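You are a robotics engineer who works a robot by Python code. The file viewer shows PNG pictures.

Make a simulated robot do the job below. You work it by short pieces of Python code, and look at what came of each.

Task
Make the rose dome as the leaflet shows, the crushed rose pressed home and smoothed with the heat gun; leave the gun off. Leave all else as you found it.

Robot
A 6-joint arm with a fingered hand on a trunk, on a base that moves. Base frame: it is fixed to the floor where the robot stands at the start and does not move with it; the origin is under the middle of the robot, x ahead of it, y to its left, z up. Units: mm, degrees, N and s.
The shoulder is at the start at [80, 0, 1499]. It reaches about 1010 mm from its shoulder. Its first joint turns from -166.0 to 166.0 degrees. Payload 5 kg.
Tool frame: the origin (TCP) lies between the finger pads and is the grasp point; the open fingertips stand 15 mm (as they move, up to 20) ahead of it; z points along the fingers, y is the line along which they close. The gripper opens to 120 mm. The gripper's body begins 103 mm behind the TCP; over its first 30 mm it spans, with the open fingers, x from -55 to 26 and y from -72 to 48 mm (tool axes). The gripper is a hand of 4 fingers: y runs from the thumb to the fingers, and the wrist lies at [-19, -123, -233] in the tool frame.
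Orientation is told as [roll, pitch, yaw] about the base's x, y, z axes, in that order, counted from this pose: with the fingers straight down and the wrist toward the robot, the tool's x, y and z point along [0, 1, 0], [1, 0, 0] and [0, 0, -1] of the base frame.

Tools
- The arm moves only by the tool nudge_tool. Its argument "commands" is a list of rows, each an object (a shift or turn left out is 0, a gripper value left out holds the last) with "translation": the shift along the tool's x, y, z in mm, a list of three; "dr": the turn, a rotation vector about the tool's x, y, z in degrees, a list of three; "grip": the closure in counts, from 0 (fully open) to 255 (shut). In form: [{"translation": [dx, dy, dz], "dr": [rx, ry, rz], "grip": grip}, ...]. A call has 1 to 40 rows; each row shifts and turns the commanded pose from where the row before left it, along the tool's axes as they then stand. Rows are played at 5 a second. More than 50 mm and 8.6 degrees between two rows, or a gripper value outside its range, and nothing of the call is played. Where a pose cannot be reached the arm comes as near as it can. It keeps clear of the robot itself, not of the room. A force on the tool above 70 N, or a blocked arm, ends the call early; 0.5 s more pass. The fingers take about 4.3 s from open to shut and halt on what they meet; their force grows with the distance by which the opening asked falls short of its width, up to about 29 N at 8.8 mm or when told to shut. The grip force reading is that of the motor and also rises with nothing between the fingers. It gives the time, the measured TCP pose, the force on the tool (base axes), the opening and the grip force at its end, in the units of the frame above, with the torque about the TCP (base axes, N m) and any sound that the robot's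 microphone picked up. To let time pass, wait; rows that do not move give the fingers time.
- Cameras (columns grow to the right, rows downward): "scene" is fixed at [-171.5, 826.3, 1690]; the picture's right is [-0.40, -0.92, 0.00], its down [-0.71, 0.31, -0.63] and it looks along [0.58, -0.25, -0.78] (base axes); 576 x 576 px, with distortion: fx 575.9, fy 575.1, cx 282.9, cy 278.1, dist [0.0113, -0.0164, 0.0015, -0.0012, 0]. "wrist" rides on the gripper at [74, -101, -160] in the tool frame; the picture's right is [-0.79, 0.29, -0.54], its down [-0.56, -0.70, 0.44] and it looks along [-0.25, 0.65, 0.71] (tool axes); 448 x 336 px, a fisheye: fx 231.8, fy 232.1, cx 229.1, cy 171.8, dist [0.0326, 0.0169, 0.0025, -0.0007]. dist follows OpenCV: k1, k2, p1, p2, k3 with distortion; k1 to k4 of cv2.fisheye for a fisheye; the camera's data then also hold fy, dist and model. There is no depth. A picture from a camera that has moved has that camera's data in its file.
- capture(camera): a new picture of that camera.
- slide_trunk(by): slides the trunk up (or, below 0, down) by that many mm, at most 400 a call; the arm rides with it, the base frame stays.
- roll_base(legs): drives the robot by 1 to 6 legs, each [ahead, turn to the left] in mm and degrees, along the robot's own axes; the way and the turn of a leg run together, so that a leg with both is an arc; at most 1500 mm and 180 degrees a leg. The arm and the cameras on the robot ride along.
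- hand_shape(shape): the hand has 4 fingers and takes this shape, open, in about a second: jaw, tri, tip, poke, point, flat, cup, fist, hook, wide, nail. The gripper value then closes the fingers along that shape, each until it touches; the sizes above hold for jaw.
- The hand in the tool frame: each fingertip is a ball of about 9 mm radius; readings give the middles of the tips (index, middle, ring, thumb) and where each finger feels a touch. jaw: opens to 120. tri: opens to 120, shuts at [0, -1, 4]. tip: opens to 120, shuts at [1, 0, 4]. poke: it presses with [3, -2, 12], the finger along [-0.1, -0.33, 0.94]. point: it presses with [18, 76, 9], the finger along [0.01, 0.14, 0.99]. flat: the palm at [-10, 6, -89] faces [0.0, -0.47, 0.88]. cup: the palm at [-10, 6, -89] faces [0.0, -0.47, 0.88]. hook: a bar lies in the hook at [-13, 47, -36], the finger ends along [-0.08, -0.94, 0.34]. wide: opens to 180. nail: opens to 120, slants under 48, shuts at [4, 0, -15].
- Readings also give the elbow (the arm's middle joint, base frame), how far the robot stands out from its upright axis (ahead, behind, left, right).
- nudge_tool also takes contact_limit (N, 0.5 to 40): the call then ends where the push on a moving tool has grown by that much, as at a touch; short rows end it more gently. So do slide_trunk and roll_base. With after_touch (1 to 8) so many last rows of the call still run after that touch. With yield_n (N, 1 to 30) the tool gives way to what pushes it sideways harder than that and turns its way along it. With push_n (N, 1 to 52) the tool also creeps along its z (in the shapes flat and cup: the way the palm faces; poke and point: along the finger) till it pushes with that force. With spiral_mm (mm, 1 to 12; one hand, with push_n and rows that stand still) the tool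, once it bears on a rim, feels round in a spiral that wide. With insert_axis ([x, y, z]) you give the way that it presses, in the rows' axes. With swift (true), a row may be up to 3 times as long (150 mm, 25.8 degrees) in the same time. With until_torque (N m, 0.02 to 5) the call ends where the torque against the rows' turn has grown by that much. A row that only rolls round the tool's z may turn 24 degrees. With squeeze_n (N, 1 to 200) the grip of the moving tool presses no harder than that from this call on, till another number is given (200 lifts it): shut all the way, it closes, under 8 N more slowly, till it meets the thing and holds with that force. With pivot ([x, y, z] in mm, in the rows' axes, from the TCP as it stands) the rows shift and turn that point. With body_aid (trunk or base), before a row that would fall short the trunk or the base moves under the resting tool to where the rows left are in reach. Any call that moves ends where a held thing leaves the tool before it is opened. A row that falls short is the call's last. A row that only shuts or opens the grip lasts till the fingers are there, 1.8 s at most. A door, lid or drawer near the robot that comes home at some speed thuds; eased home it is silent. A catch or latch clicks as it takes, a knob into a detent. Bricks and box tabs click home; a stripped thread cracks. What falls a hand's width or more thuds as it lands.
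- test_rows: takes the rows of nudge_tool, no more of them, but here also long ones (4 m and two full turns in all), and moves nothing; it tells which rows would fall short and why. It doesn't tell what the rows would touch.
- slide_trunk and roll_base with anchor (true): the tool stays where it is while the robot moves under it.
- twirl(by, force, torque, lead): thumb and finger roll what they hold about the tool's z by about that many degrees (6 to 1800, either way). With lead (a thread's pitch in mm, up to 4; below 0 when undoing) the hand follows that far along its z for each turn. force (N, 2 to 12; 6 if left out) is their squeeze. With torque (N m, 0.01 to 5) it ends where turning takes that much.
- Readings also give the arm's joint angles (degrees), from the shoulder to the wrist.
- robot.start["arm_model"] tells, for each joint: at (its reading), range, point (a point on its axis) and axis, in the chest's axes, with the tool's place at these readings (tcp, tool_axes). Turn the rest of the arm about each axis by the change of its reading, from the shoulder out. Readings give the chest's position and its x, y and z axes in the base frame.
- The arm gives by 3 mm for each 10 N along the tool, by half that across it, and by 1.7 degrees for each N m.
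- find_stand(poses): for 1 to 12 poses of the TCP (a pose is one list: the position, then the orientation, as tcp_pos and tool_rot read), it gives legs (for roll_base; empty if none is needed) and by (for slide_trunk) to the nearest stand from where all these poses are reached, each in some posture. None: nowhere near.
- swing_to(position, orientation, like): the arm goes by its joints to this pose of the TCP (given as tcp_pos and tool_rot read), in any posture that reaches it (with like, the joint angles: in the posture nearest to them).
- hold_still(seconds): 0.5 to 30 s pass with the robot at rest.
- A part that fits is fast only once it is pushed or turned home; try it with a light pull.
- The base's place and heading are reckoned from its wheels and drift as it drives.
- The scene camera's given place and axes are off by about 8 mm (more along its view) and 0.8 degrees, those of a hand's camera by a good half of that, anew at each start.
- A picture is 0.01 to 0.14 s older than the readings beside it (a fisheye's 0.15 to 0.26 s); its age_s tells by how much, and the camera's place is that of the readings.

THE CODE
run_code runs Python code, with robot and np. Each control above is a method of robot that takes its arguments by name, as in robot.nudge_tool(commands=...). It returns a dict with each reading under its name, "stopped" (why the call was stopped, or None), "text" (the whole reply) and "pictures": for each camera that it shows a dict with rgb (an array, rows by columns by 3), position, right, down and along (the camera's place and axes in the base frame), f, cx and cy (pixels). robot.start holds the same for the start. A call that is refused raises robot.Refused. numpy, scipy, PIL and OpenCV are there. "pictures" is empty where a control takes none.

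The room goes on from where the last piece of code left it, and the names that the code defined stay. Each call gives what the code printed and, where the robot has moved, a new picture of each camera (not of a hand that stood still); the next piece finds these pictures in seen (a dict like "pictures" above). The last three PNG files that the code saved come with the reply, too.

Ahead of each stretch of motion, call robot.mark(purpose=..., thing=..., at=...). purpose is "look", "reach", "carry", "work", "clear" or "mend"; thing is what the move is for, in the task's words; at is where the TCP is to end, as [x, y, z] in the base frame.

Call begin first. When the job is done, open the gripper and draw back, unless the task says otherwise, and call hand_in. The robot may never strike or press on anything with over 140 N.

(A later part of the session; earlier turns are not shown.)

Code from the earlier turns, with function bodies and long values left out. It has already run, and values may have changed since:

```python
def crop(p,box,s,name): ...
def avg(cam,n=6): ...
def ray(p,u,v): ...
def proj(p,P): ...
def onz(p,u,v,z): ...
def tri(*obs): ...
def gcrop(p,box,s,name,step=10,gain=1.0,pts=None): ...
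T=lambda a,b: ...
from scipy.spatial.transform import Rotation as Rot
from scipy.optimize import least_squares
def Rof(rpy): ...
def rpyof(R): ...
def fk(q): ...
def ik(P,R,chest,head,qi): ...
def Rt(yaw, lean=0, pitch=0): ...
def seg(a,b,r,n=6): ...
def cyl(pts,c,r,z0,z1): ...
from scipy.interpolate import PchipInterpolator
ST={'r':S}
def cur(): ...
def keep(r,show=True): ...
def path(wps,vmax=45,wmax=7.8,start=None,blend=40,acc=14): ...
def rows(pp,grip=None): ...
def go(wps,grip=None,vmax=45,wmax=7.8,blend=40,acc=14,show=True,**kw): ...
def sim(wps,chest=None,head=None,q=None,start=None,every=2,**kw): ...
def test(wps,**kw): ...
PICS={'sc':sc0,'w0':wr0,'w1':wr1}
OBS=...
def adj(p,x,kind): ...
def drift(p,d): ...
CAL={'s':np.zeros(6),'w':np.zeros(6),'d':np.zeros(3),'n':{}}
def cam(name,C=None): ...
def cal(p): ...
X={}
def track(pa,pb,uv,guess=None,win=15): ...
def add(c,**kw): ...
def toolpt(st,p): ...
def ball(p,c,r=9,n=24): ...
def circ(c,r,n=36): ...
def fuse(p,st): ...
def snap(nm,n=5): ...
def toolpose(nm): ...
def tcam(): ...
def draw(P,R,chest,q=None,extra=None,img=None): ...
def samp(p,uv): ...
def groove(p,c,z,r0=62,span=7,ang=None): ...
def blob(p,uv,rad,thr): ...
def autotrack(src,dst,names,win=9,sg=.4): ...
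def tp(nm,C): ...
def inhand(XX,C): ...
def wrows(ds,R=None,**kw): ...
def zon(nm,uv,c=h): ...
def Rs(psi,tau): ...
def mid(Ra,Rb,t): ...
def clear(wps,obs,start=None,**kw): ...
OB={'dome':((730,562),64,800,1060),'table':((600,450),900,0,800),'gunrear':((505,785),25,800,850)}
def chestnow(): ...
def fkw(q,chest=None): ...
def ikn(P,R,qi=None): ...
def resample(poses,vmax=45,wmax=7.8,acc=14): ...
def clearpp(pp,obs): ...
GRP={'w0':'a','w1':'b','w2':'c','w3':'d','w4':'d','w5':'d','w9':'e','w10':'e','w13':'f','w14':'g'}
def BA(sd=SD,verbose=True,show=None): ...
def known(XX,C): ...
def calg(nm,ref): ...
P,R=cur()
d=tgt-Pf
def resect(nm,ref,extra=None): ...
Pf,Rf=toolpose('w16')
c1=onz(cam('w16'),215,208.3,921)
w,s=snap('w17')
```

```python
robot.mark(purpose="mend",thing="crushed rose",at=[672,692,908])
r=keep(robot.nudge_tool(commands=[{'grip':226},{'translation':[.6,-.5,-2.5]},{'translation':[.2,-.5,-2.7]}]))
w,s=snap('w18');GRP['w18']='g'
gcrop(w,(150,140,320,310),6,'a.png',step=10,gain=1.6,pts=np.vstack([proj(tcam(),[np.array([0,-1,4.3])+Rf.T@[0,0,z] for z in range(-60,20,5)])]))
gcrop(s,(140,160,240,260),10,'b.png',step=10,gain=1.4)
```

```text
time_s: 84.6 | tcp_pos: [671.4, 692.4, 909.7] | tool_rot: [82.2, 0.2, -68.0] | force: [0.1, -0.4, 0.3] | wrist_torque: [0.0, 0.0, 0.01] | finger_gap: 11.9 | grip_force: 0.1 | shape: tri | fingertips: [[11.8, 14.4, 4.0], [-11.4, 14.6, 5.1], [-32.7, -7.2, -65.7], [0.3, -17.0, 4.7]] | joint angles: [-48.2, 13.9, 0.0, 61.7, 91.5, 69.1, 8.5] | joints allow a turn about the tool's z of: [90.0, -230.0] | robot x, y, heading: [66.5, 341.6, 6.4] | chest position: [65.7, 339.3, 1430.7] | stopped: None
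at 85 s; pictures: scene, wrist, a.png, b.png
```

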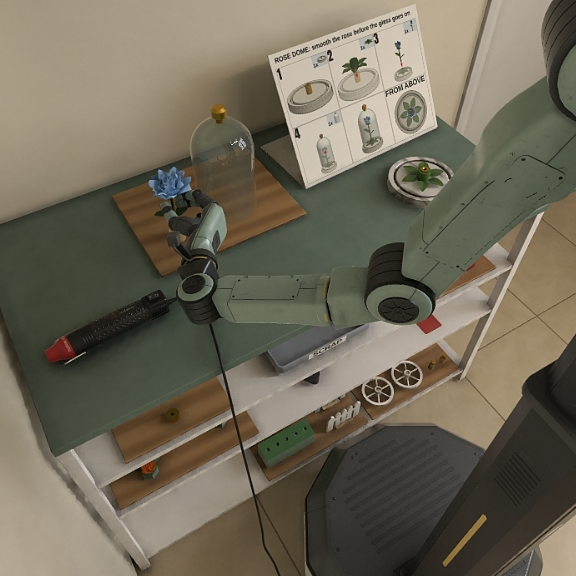

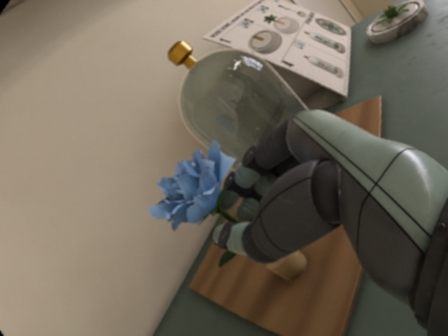

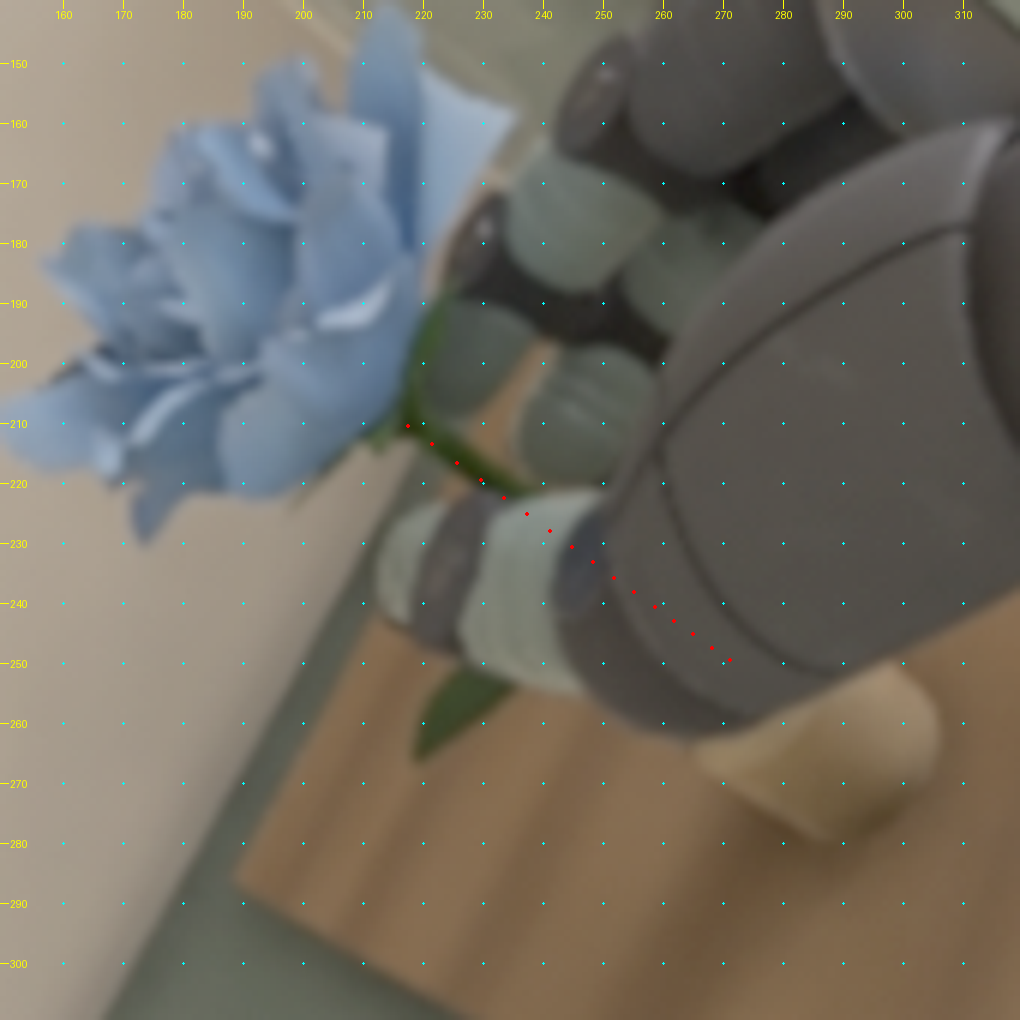

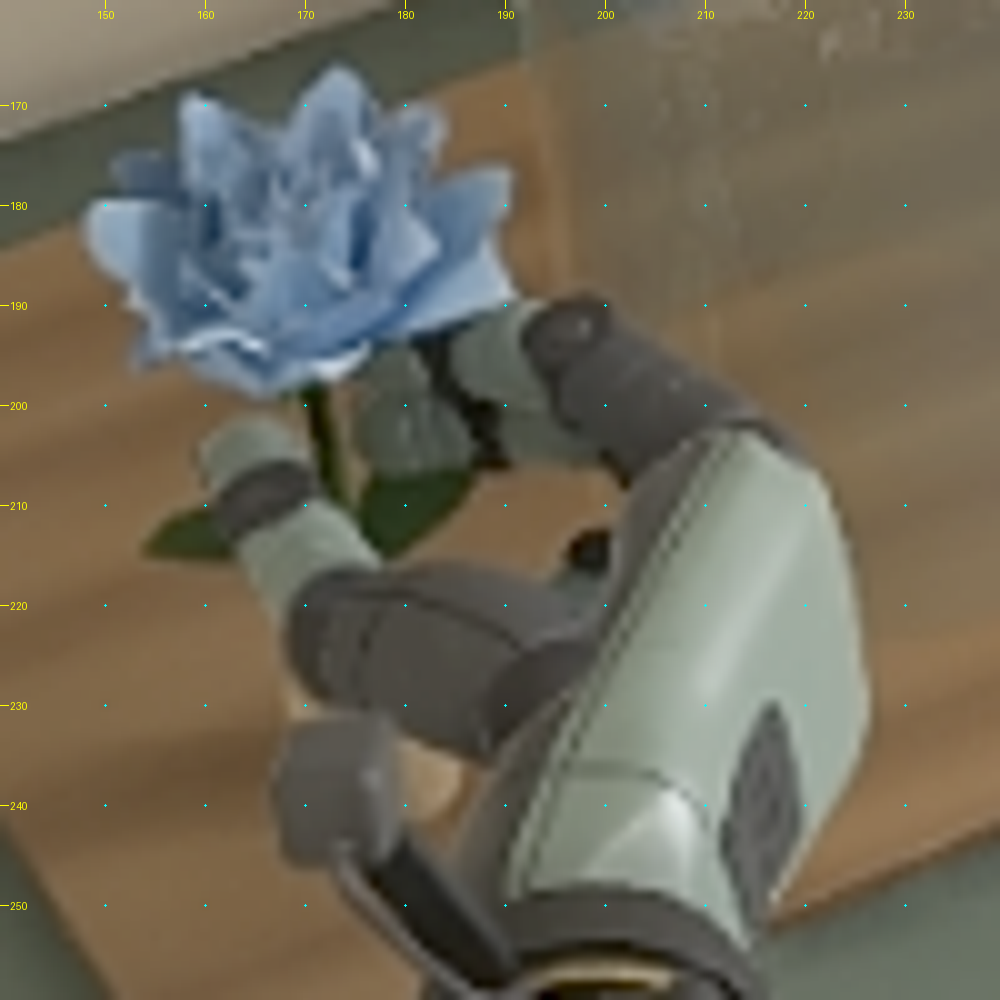

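```python
r=keep(robot.nudge_tool(commands=[{'translation':[-1.0,-.3,-2.6]},{},{'grip':255},{},{},{}],squeeze_n=16))
w,s=snap('w19');GRP['w19']='g'
gcrop(w,(150,140,320,310),6,'a.png',step=10,gain=1.6,pts=np.vstack([proj(tcam(),[np.array([0,-1,4.3])+Rf.T@[0,0,z] for z in range(-60,20,5)])]))
gcrop(s,(140,160,240,260),10,'b.png',step=10,gain=1.4)
```

```text
time_s: 86.9 | tcp_pos: [668.1, 691.1, 908.1] | tool_rot: [82.2, 0.2, -68.0] | force: [-0.6, -0.8, -0.2] | mean force: [0.05, -0.15, 0.01] | wrist_torque: [0.0, 0.04, 0.05] | finger_gap: 0.3 | grip_force: 11.6 | shape: tri | fingertips: [[10.0, 10.3, 5.2], [-12.4, 10.3, 5.8], [-33.4, -7.3, -75.4], [0.6, -10.6, 3.4]] | touch: [[13.4, 2.8, 5.6], [-11.4, 3.9, 5.9], -, [1.0, -1.8, 4.5]] | joint angles: [-48.4, 13.6, 0.0, 61.9, 91.5, 69.4, 8.6] | joints allow a turn about the tool's z of: [90.0, -230.0] | robot x, y, heading: [66.5, 341.6, 6.4] | chest position: [65.8, 339.2, 1430.7] | stopped: None
at 87 s; pictures: scene, wrist, a.png, b.png
```

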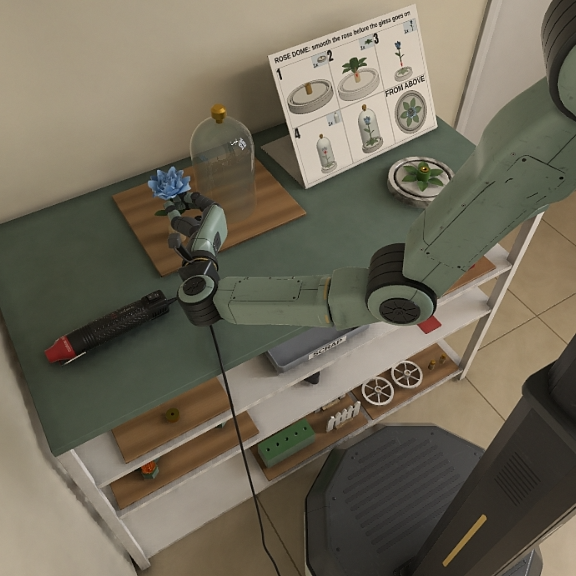

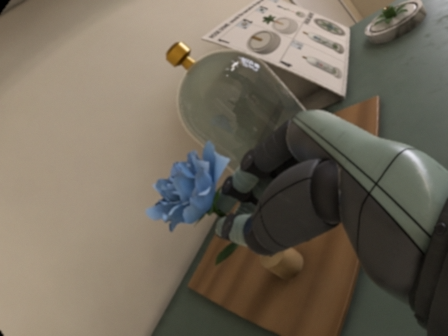

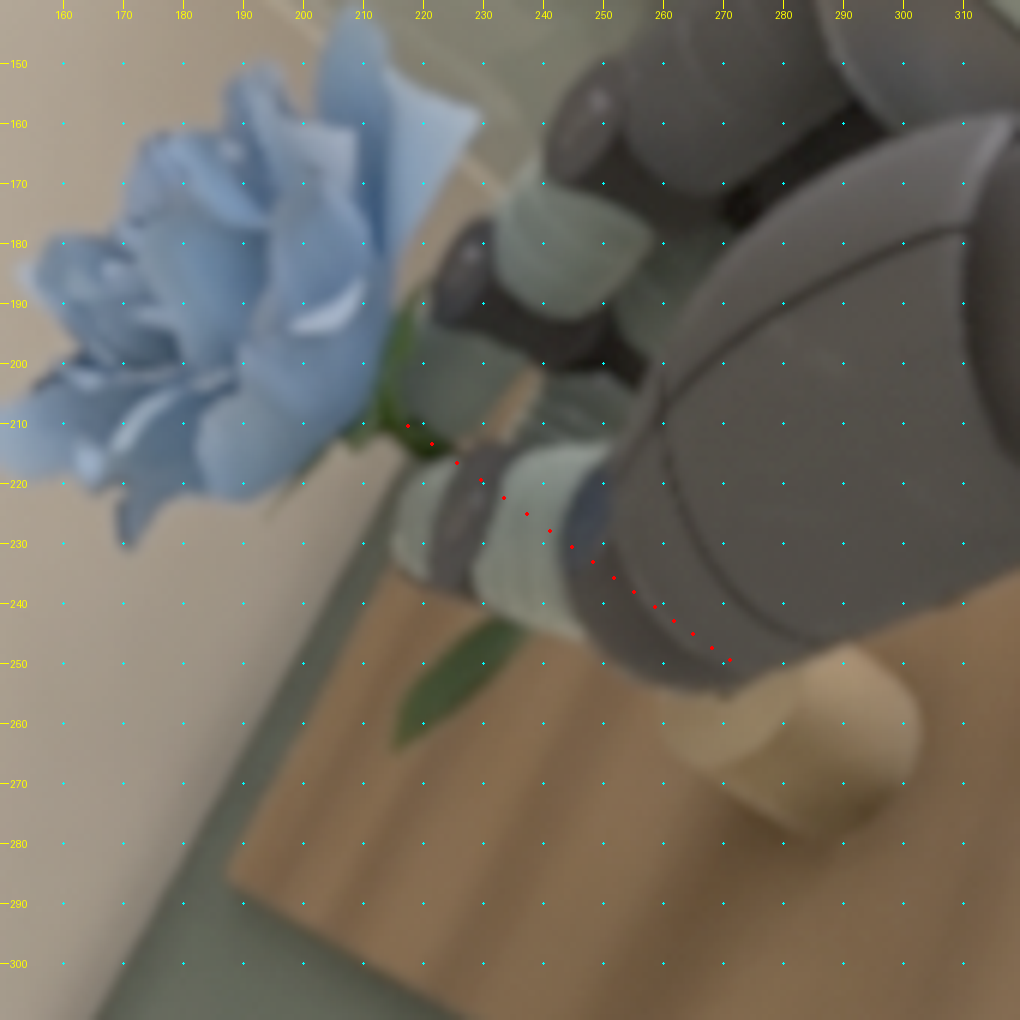

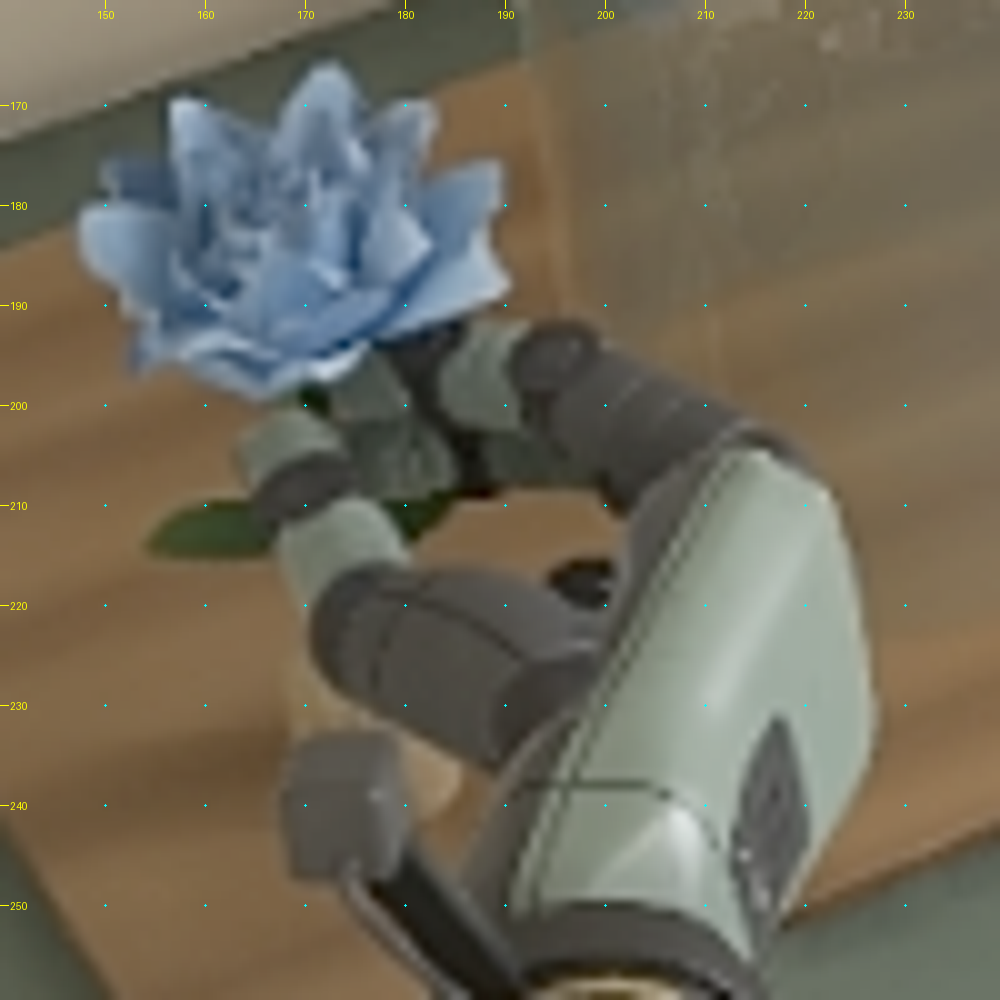

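```python
robot.mark(purpose="carry",thing="crushed rose",at=[613,126,922])
P,R=cur()
r=go([(P+[0,0,58],R)],vmax=8,acc=2.5)
w,s=snap('w20');GRP['w20']='g'
gcrop(w,(150,140,340,320),5.5,'a.png',step=10,gain=1.6,pts=np.vstack([proj(tcam(),[np.array([0,.7,5.3])+R.T@[0,0,z] for z in range(-110,20,10)])]))
gcrop(s,(135,135,240,260),8,'b.png',step=10,gain=1.4)
```

```text
time_s: 89.2 | tcp_pos: [668.3, 690.9, 966.4] | tool_rot: [82.2, 0.2, -68.0] | force: [0.3, 0.8, 0.0] | wrist_torque: [-0.01, 0.02, 0.0] | finger_gap: 0.3 | grip_force: 11.3 | shape: tri | fingertips: [[10.0, 10.3, 5.2], [-12.4, 10.3, 5.8], [-33.3, -5.4, -77.8], [0.6, -10.6, 3.4]] | touch: [[12.7, 3.9, 3.3], [-11.0, 3.1, 7.2], -, [1.7, -1.9, 5.3]] | joint angles: [-48.4, 11.0, 0.0, 75.6, 95.6, 70.1, -3.2] | joints allow a turn about the tool's z of: [80.0, -230.0] | robot x, y, heading: [66.5, 341.6, 6.4] | chest position: [65.8, 339.3, 1430.7] | stopped: None
at 89 s; pictures: scene, wrist, a.png, b.png
```

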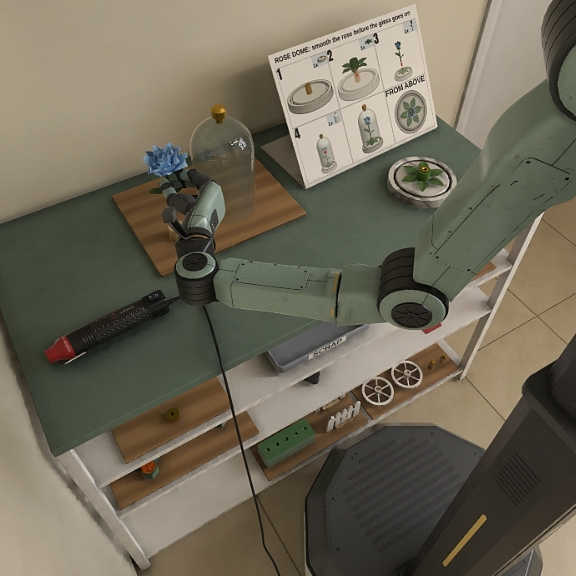

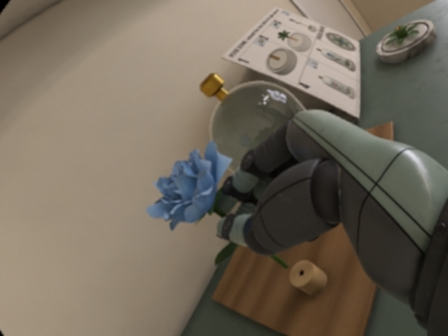

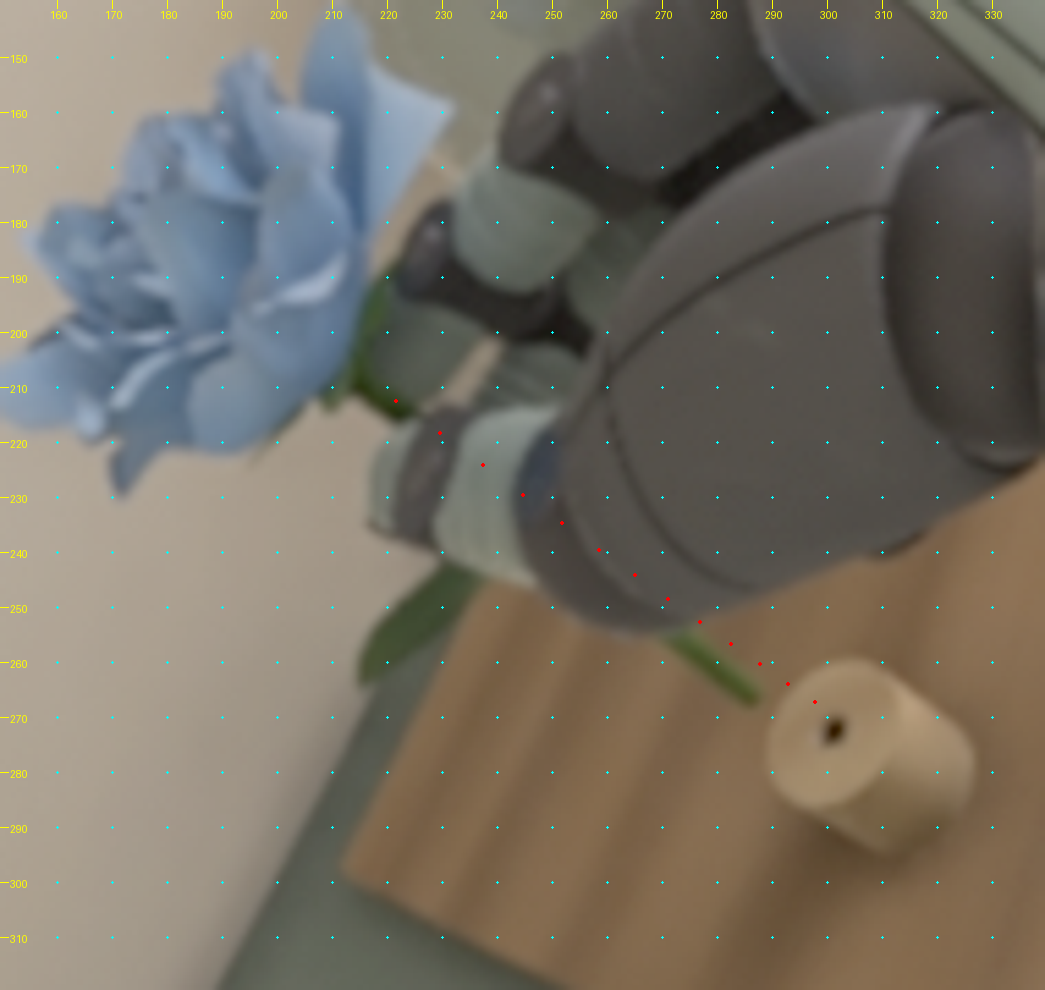

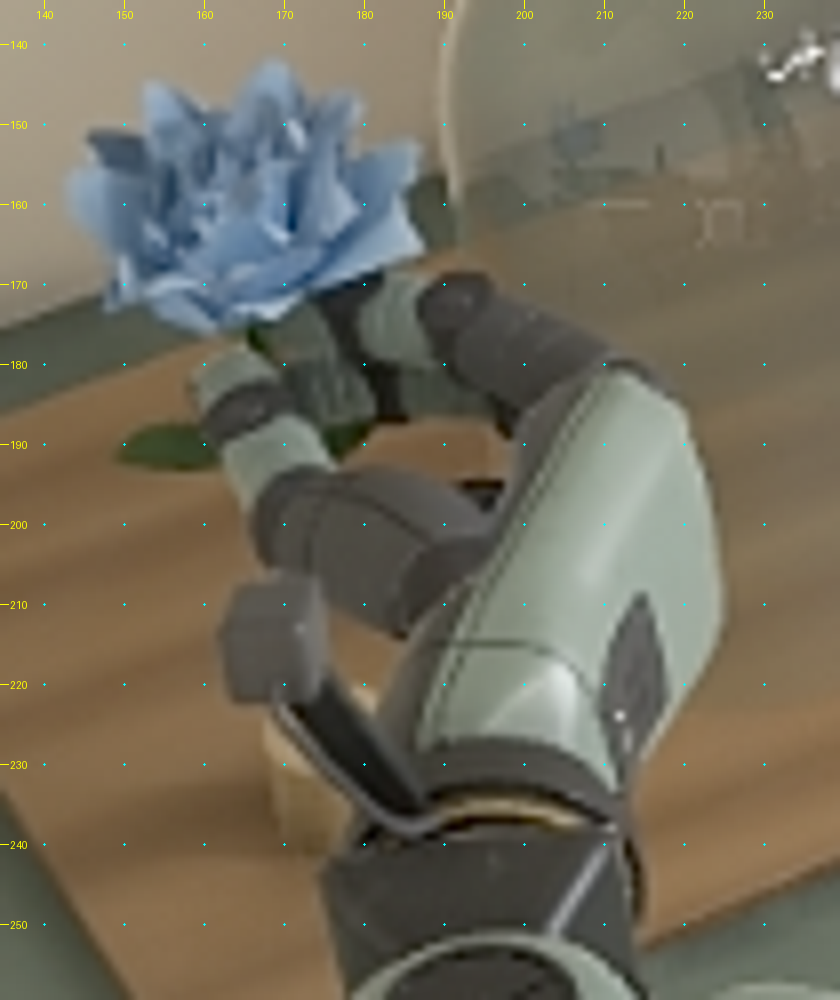

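```python
PIN=np.array([0,.7,5.3])
o,dv=ray(tcam(),287,267)
for t in (250,255,260,265,270): p=o+dv*t;print(t,p.round(1),np.linalg.norm(p-PIN).round(1))
RB=Rs(45,12)
END=np.array([618,124,980.])-RB@PIN
qa=ikn(*cur())[0];qe=ikn(END,RB,[60,-3,0,94,83,-61,0])[0];print(qa.round(),qe.round())
Q=np.array([qa,[-53,0,0,92,98,77,-5],[-30,-11,0,104,100,72,-8],[8,-12,0,102,94,14,-7],[38,-8,0,99,85,-32,1],qe])
sp=PchipInterpolator([0,.12,.36,.6,.8,1],Q)
pp,ts=resample([fkw(sp(t)) for t in np.linspace(0,1,200)],vmax=36,wmax=6,acc=9)
for (p_,r_),t in zip(pp,ts):print(p_.round(),sp(t).round(),rpyof(r_).round(),round(np.hypot(*(p_[:2]-[733,562]))-63-50))
clearpp(pp,OB)
print(len(pp),robot.test_rows(commands=rows(pp))['text'])
```

```text
250 [-81.8 -11.6   8.7] 82.7
255 [-84.9  -9.8  12.1] 85.8
260 [-88.1  -7.9  15.5] 89.1
265 [-91.2  -6.1  18.9] 92.5
270 [-94.4  -4.2  22.3] 96.0
[-48.  11.   0.  76.  95.  70.  -3.] [ 61.  -1.   0.  95.  77. -63.   3.]
[668. 691. 966.] [-48.  11.   0.  76.  95.  70.  -3.] [ 82.   0. -68.] 31
[660. 689. 968.] [-49.  10.   0.  77.  96.  71.  -3.] [ 82.   0. -68.] 33
[645. 682. 971.] [-50.   8.   0.  80.  96.  72.  -4.] [ 83.   1. -68.] 36
[624. 668. 977.] [-52.   5.   0.  85.  97.  75.  -4.] [ 83.   2. -69.] 39
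[602. 642. 982.] [-53.   1.   0.  91.  98.  77.  -5.] [ 83.   3. -70.] 41
[596. 609. 982.] [-51.  -3.   0.  96.  99.  77.  -6.] [ 83.   4. -72.] 32
[600. 575. 982.] [-48.  -5.   0.  98.  99.  76.  -6.] [ 83.   4. -74.] 21
[605. 541. 983.] [-45.  -7.   0. 100.  99.  76.  -7.] [ 82.   4. -77.] 16
[611. 506. 983.] [-41.  -9.   0. 102. 100.  75.  -7.] [ 82.   4. -80.] 21
[616. 472. 983.] [-37. -10.   0. 103. 100.  74.  -8.] [ 82.   4. -83.] 34
[621. 438. 983.] [-33. -11.   0. 104. 100.  73.  -8.] [ 82.   4. -86.] 54
[628. 405. 982.] [-29. -11.   0. 104. 100.  71.  -8.] [ 82.   4. -89.] 76
[643. 374. 984.] [-22. -11.   0. 104.  99.  65.  -8.] [ 83.   3. -89.] 95
[667. 352. 990.] [-14. -12.   0. 103.  98.  52.  -8.] [ 85.   2. -85.] 107
[685. 339. 995.] [ -7. -12.   0. 103.  97.  39.  -8.] [ 86.   1. -79.] 116
[696. 327. 998.] [  0. -12.   0. 103.  96.  27.  -7.] [ 87.  -0. -74.] 125
[701. 309. 998.] [  9. -12.   0. 102.  94.  13.  -7.] [ 87.  -2. -68.] 142
[ 700.  282. 1000.] [ 19. -11.   0. 101.  91.  -3.  -5.] [ 88.  -3. -62.] 169
[ 693.  252. 1002.] [ 30. -10.   0. 100.  88. -19.  -1.] [ 88.  -2. -57.] 199
[678. 221. 997.] [ 39.  -8.   0.  99.  85. -33.   1.] [ 86.  -2. -52.] 232
[661. 192. 991.] [ 46.  -6.   0.  98.  82. -44.   2.] [ 84.  -2. -49.] 264
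[642. 164. 986.] [ 53.  -4.   0.  97.  80. -53.   2.] [ 81.  -1. -47.] 296
[628. 142. 983.] [ 57.  -3.   0.  96.  78. -58.   3.] [ 80.  -0. -46.] 320
[619. 128. 982.] [ 60.  -1.   0.  96.  77. -62.   3.] [ 79.  -0. -45.] 336
[614. 121. 981.] [ 61.  -1.   0.  95.  77. -63.   3.] [ 78.   0. -45.] 344
{'dome': 21, 'table': 119, 'gunrear': 96, 'base': 90, 'leaflet': 120}
25 every row is in reach
fingertips at the last pose, as now bent (base frame): [[624.0, 119.0, 991.0], [621.0, 116.0, 969.0], [550.0, 66.0, 965.0], [607.0, 130.0, 981.0]]
at 89 s; pictures: scene, wrist
```

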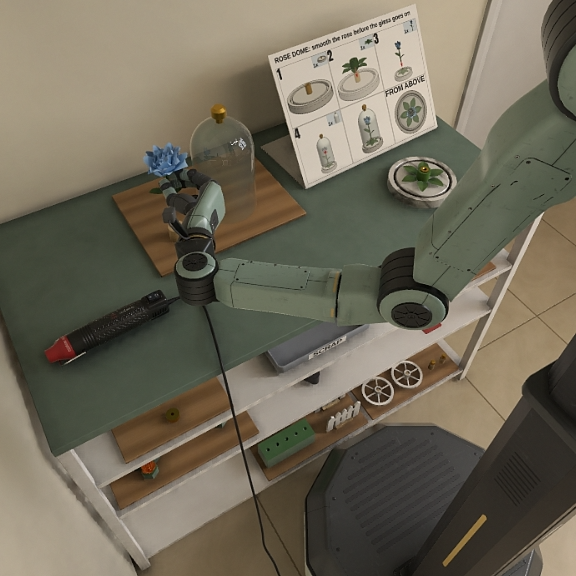

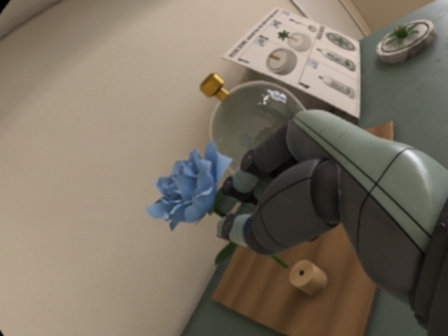

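```python
Q=np.array([qa,[-56,-1,0,93,98,84,-5],[-32,-12,0,105,100,80,-8],[8,-12,0,102,94,14,-7],[38,-8,0,99,85,-32,1],qe])
sp=PchipInterpolator([0,.13,.36,.6,.8,1],Q)
pp,ts=resample([fkw(sp(t)) for t in np.linspace(0,1,200)],vmax=36,wmax=6,acc=9)
print(min(np.hypot(*(p_[:2]-[733,562]))-113 for p_,_ in pp));clearpp(pp,OB)
t=robot.test_rows(commands=rows(pp))['text'];print(t);assert 'every row' in t
r=keep(robot.nudge_tool(commands=rows(pp)))
w,s=snap('w21');GRP['w21']='h'
gcrop(w,(150,140,380,336),5,'a.png',step=10,gain=1.4,pts=proj(cal(w),list(X.values())))
gcrop(s,(385,85,485,210),8,'b.png',step=10,gain=1.4)
gcrop(w,(0,0,448,336),2.6,'c.png',step=50,gain=1.2,pts=proj(cal(w),list(X.values())))
```

```text
31.226557887235685
{'dome': 21, 'table': 119, 'gunrear': 96, 'base': 90, 'leaflet': 121}
every row is in reach
fingertips at the last pose, as now bent (base frame): [[624.0, 119.0, 991.0], [621.0, 116.0, 969.0], [550.0, 66.0, 965.0], [607.0, 131.0, 981.0]]
time_s: 94.8 | tcp_pos: [613.0, 120.8, 981.9] | tool_rot: [78.0, 0.1, -45.2] | force: [-0.7, 0.6, 0.3] | wrist_torque: [0.01, 0.01, 0.02] | finger_gap: 0.8 | grip_force: 11.4 | shape: tri | fingertips: [[11.5, 9.6, 5.3], [-11.6, 9.6, 4.6], [-33.3, -5.4, -77.8], [0.6, -10.6, 3.4]] | touch: [[11.9, 3.6, 4.0], [-10.4, 1.6, 5.6], -, [0.6, -3.1, 5.4]] | joint angles: [61.0, -1.2, 0.0, 95.8, 76.8, -63.2, 2.9] | joints allow a turn about the tool's z of: [100.0, -100.0] | robot x, y, heading: [66.5, 341.6, 6.4] | chest position: [65.9, 339.0, 1430.7] | stopped: None
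at 95 s; pictures: scene, wrist, a.png, b.png, c.png
```

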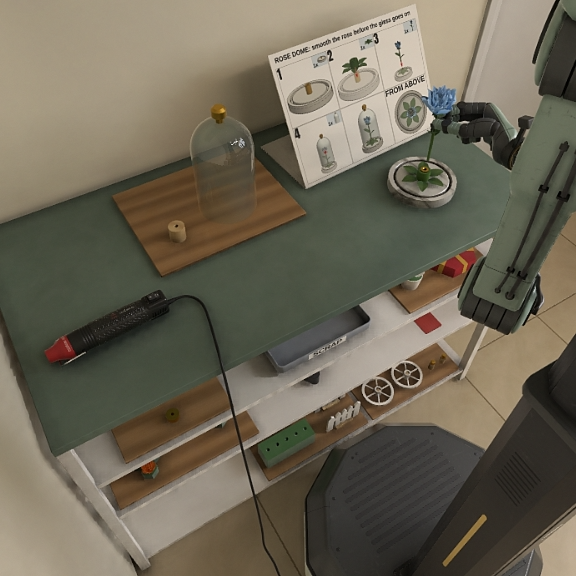

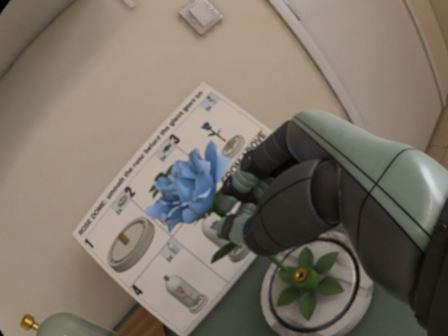

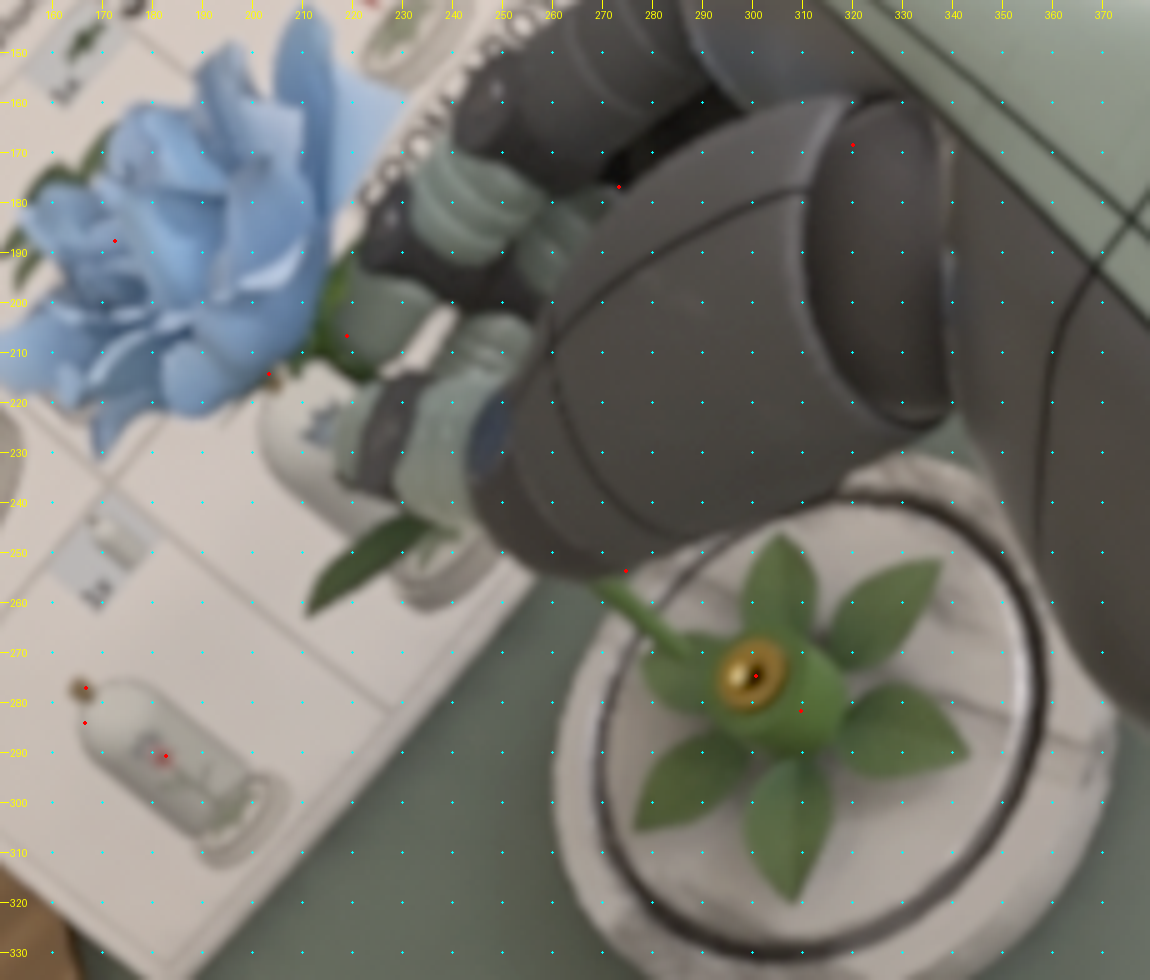

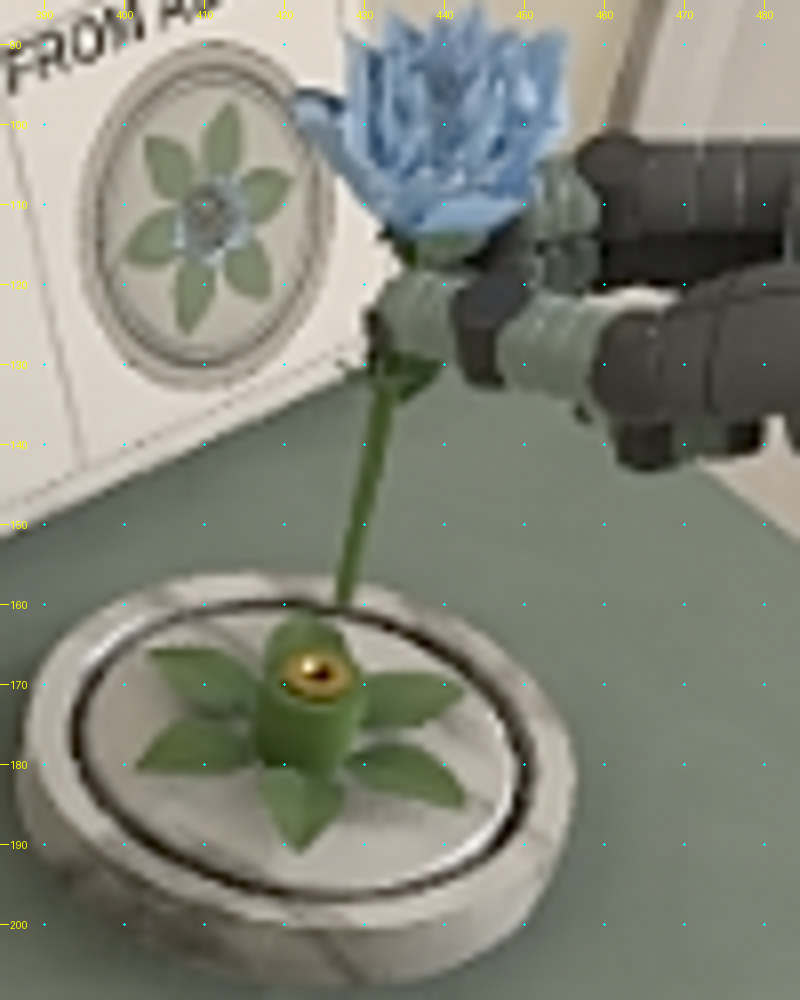

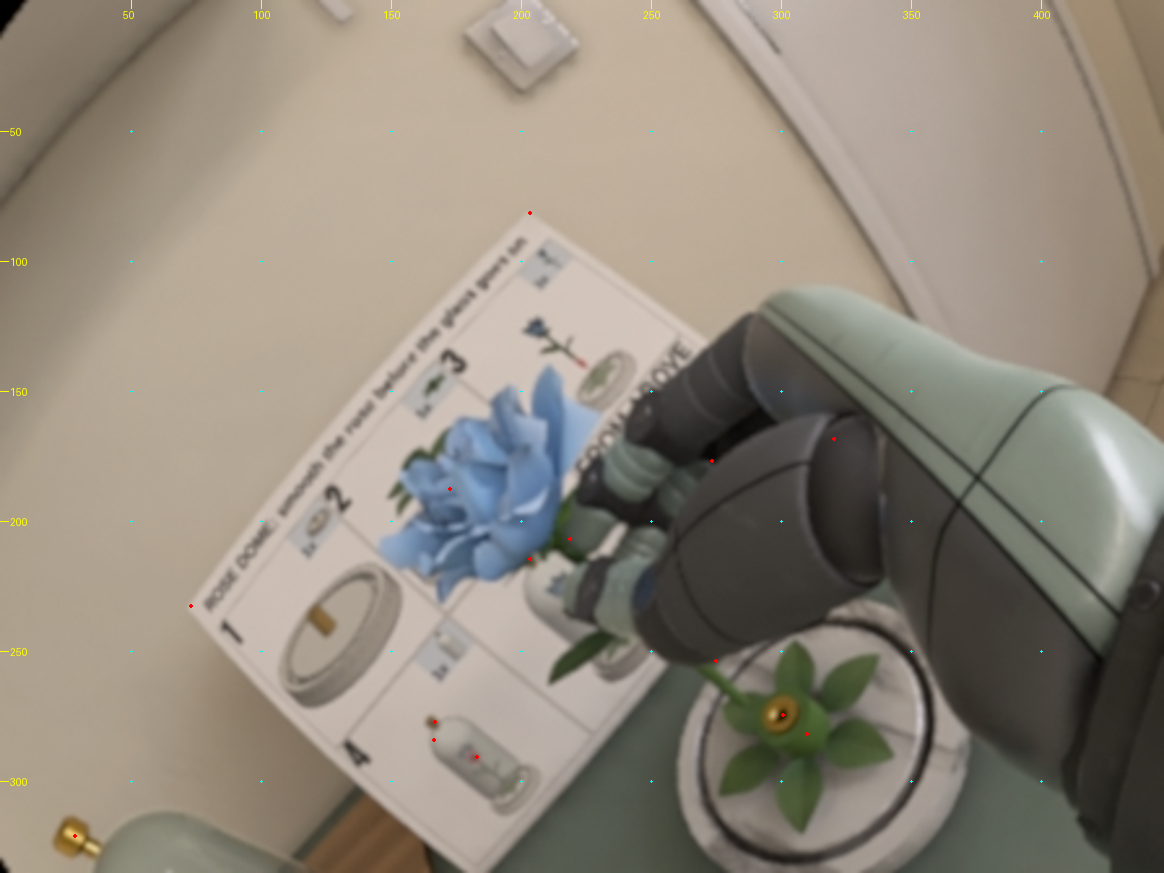

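```python
add('w21',tube=(300.0,274.5,.3),d4=(165.8,277.6,.4),r4=(182,291,.4),lTL=(71.8,233.3,.8),lTR=(202.7,81.3,.8),knob=(27,321,1))
OBS['tube']['sc']=(424.1,168.5,.3)
resect('w21','w10')
cw,cs=cam('w21'),cam('sc')
TB,e=tri((cw,300,274.5),(cs,424.1,168.5));print('tube',TB,e)
def stemline(p,a,b,hw,n=12,ch=2):
    a=np.array(a,float);b=np.array(b,float);t=(b-a)/np.linalg.norm(b-a);nn=np.array([-t[1],t[0]]);out=[]
    for k in np.linspace(0,1,n):
        c=a+(b-a)*k;ss=np.arange(-hw,hw+.01,.1);v=samp(p,c+np.outer(ss,nn))[:,ch];i=v.argmin()
        l=(v[:6].mean()+v[i])/2;r_=(v[-6:].mean()+v[i])/2
        try: il=np.where(v[:i]>l)[0][-1];ir=i+np.where(v[i:]>r_)[0][0]
        except IndexError: continue
        out.append(c+nn*(ss[il]+ss[ir])/2)
    return np.array(out)
ls=stemline(s,(431.8,137),(427.6,158.5),3.2,ch=2);lw=stemline(w,(271,257.5),(281,265.5),4.5,6,ch=2)
print(ls.round(2).tolist(),lw.round(2).tolist())
tip,e=tri((cw,286.3,269.7),(cs,427.3,160));print('tip',tip,e)
top,e=tri((cw,214.5,209),(cs,436.8,117));print('cal',top,e)
Pf,Rf=toolpose('w21');print('pinch',Pf+Rf@PIN)
axv=np.array([TB+[0,0,z] for z in range(0,160,10)])
gcrop(w,(255,245,315,295),16,'a.png',step=5,gain=1.4,pts=np.vstack([proj(cw,axv),lw]))
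gcrop(s,(410,105,455,180),14,'b.png',step=5,gain=1.4,pts=np.vstack([proj(cs,axv),ls]))
```

```text
resect [ 0.84  0.68 -0.12  0.13  0.12  0.12] 1.3
tube [617.2 123.9 848.4] [0.4, 0.4]
[[432.05, 137.05], [431.71, 139.01], [431.28, 140.96], [430.95, 142.92], [430.37, 144.84], [430.09, 146.81], [429.56, 148.74], [429.23, 150.7], [428.7, 152.63], [428.31, 154.58], [427.93, 156.54], [427.6, 158.5]] [[270.38, 258.28], [272.97, 259.14], [275.03, 260.66], [277.0, 262.3], [278.66, 264.33], [280.84, 265.7]]
tip [609.9 127.8 880.9] [0.8, 0.8]
cal [613.8 126.6 994.4] [3.7, 3.7]
pinch [616.55263843 123.51787713 979.36825328]
at 95 s; pictures: a.png, b.png
```

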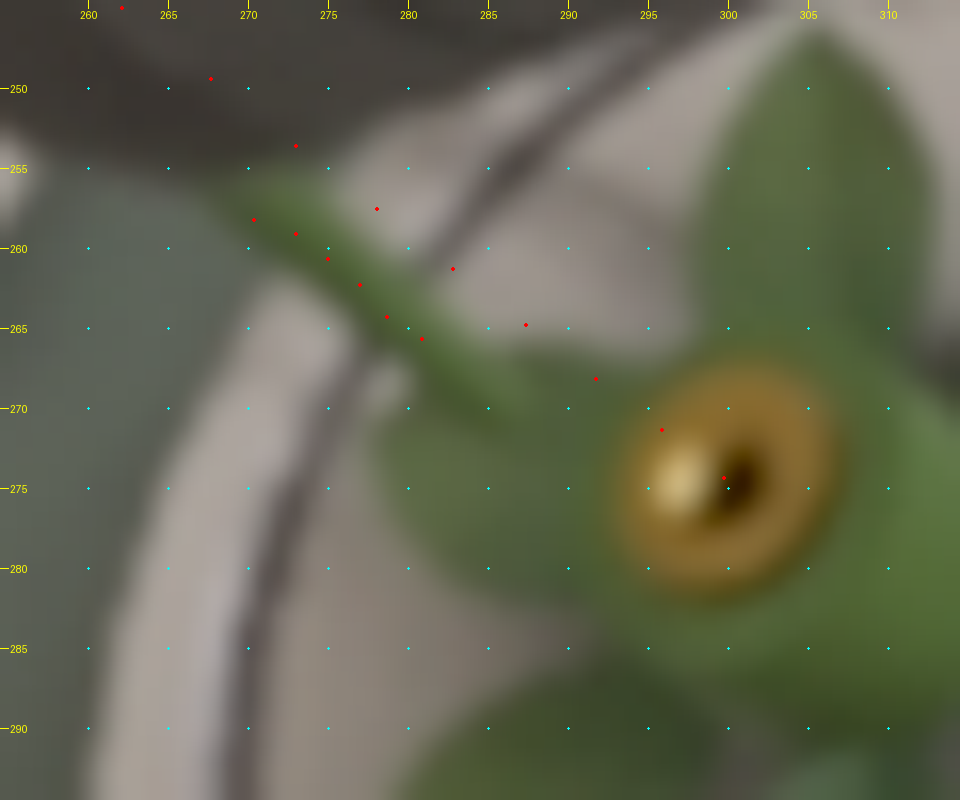

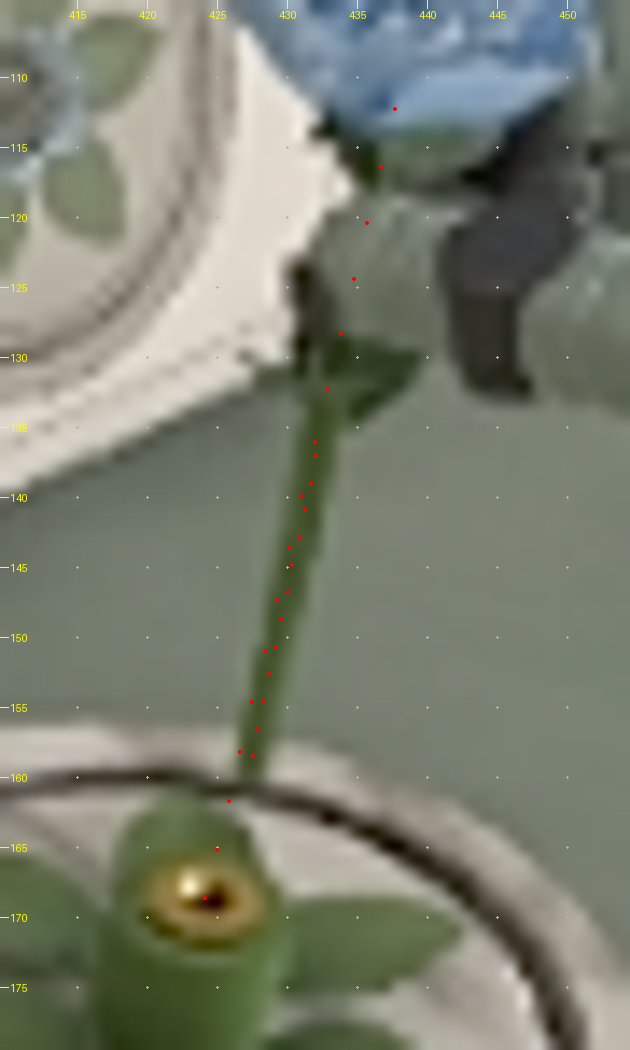

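```python
def fitstem(cw,lw,cs,ls,pin,ztip):
    def f(x):
        a=np.array([x[0],x[1],ztip]);b=np.array([x[2],x[3],pin[2]]);u=(b-a)/np.linalg.norm(b-a);out=[]
        for c,L in((cw,lw),(cs,ls)):
            for uv in L:
                o,d=ray(c,*uv);n=np.cross(u,d);out.append((o-a)@n/np.linalg.norm(n)/.4)
        return np.r_[out,(x[2:]-pin[:2])/1.]
    r=least_squares(f,[*pin[:2],*pin[:2]]);x=r.x
    return np.array([x[0],x[1],ztip]),np.array([x[2],x[3],pin[2]]),r.fun.round(1)
a,b,e=fitstem(cw,np.vstack([lw[1:],[[220,213]]]),cs,ls,Pf+Rf@PIN,880.5);print(a,b,e)
u=(b-a)/np.linalg.norm(b-a);rv=np.cross(u,[0,0,1]);dR=Rot.from_rotvec(rv).as_matrix();print(np.degrees(rv))
TIPT=Rf.T@(a-Pf);print(TIPT)
Pn=TB+[0,0,11]-dR@Rf@TIPT;P,R=cur();print(Pn-Pf)
r=go([(P+Pn-Pf,dR@R)],vmax=8,wmax=1.5,acc=3)
w,s=snap('w22');GRP['w22']='h'
cw=calg('w22','w21')
gcrop(w,(255,240,315,290),16,'a.png',step=5,gain=1.4,pts=proj(cw,axv))
gcrop(s,(410,115,455,180),14,'b.png',step=5,gain=1.4,pts=proj(cs,axv))
```

```text
[608.88309581 128.28381968 880.5       ] [615.93295496 125.33750602 979.36825328] [ 0.1 -0.3 -0.4  0.9 -0.2  0.8  0.2 -0.2 -0.1 -0.6  0.3 -0.4  0.3 -0.2  0.5  0.3  0.1 -0.3 -0.6  1.8]
[-1.70236109 -4.0733633   0.        ]
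[-97.16707951  -7.94809099  23.74550843]
[  1.19966657  -1.40934686 -20.91367878]
time_s: 96.0 | tcp_pos: [614.2, 120.7, 960.3] | tool_rot: [79.7, -4.1, -45.1] | force: [-0.4, 0.7, 0.1] | wrist_torque: [-0.01, -0.05, 0.03] | finger_gap: 0.8 | grip_force: 11.2 | shape: tri | fingertips: [[11.5, 9.6, 5.3], [-11.6, 9.6, 4.6], [-33.3, -5.4, -77.8], [0.6, -10.6, 3.4]] | touch: [[12.3, 3.4, 3.8], [-11.7, 1.9, 5.6], -, [1.0, -2.6, 4.6]] | joint angles: [61.1, -0.7, 0.0, 89.2, 84.3, -61.6, -8.2] | joints allow a turn about the tool's z of: [110.0, -80.0] | robot x, y, heading: [66.5, 341.6, 6.4] | chest position: [65.9, 339.0, 1430.7] | stopped: None
at 96 s; pictures: scene, wrist, a.png, b.png
```

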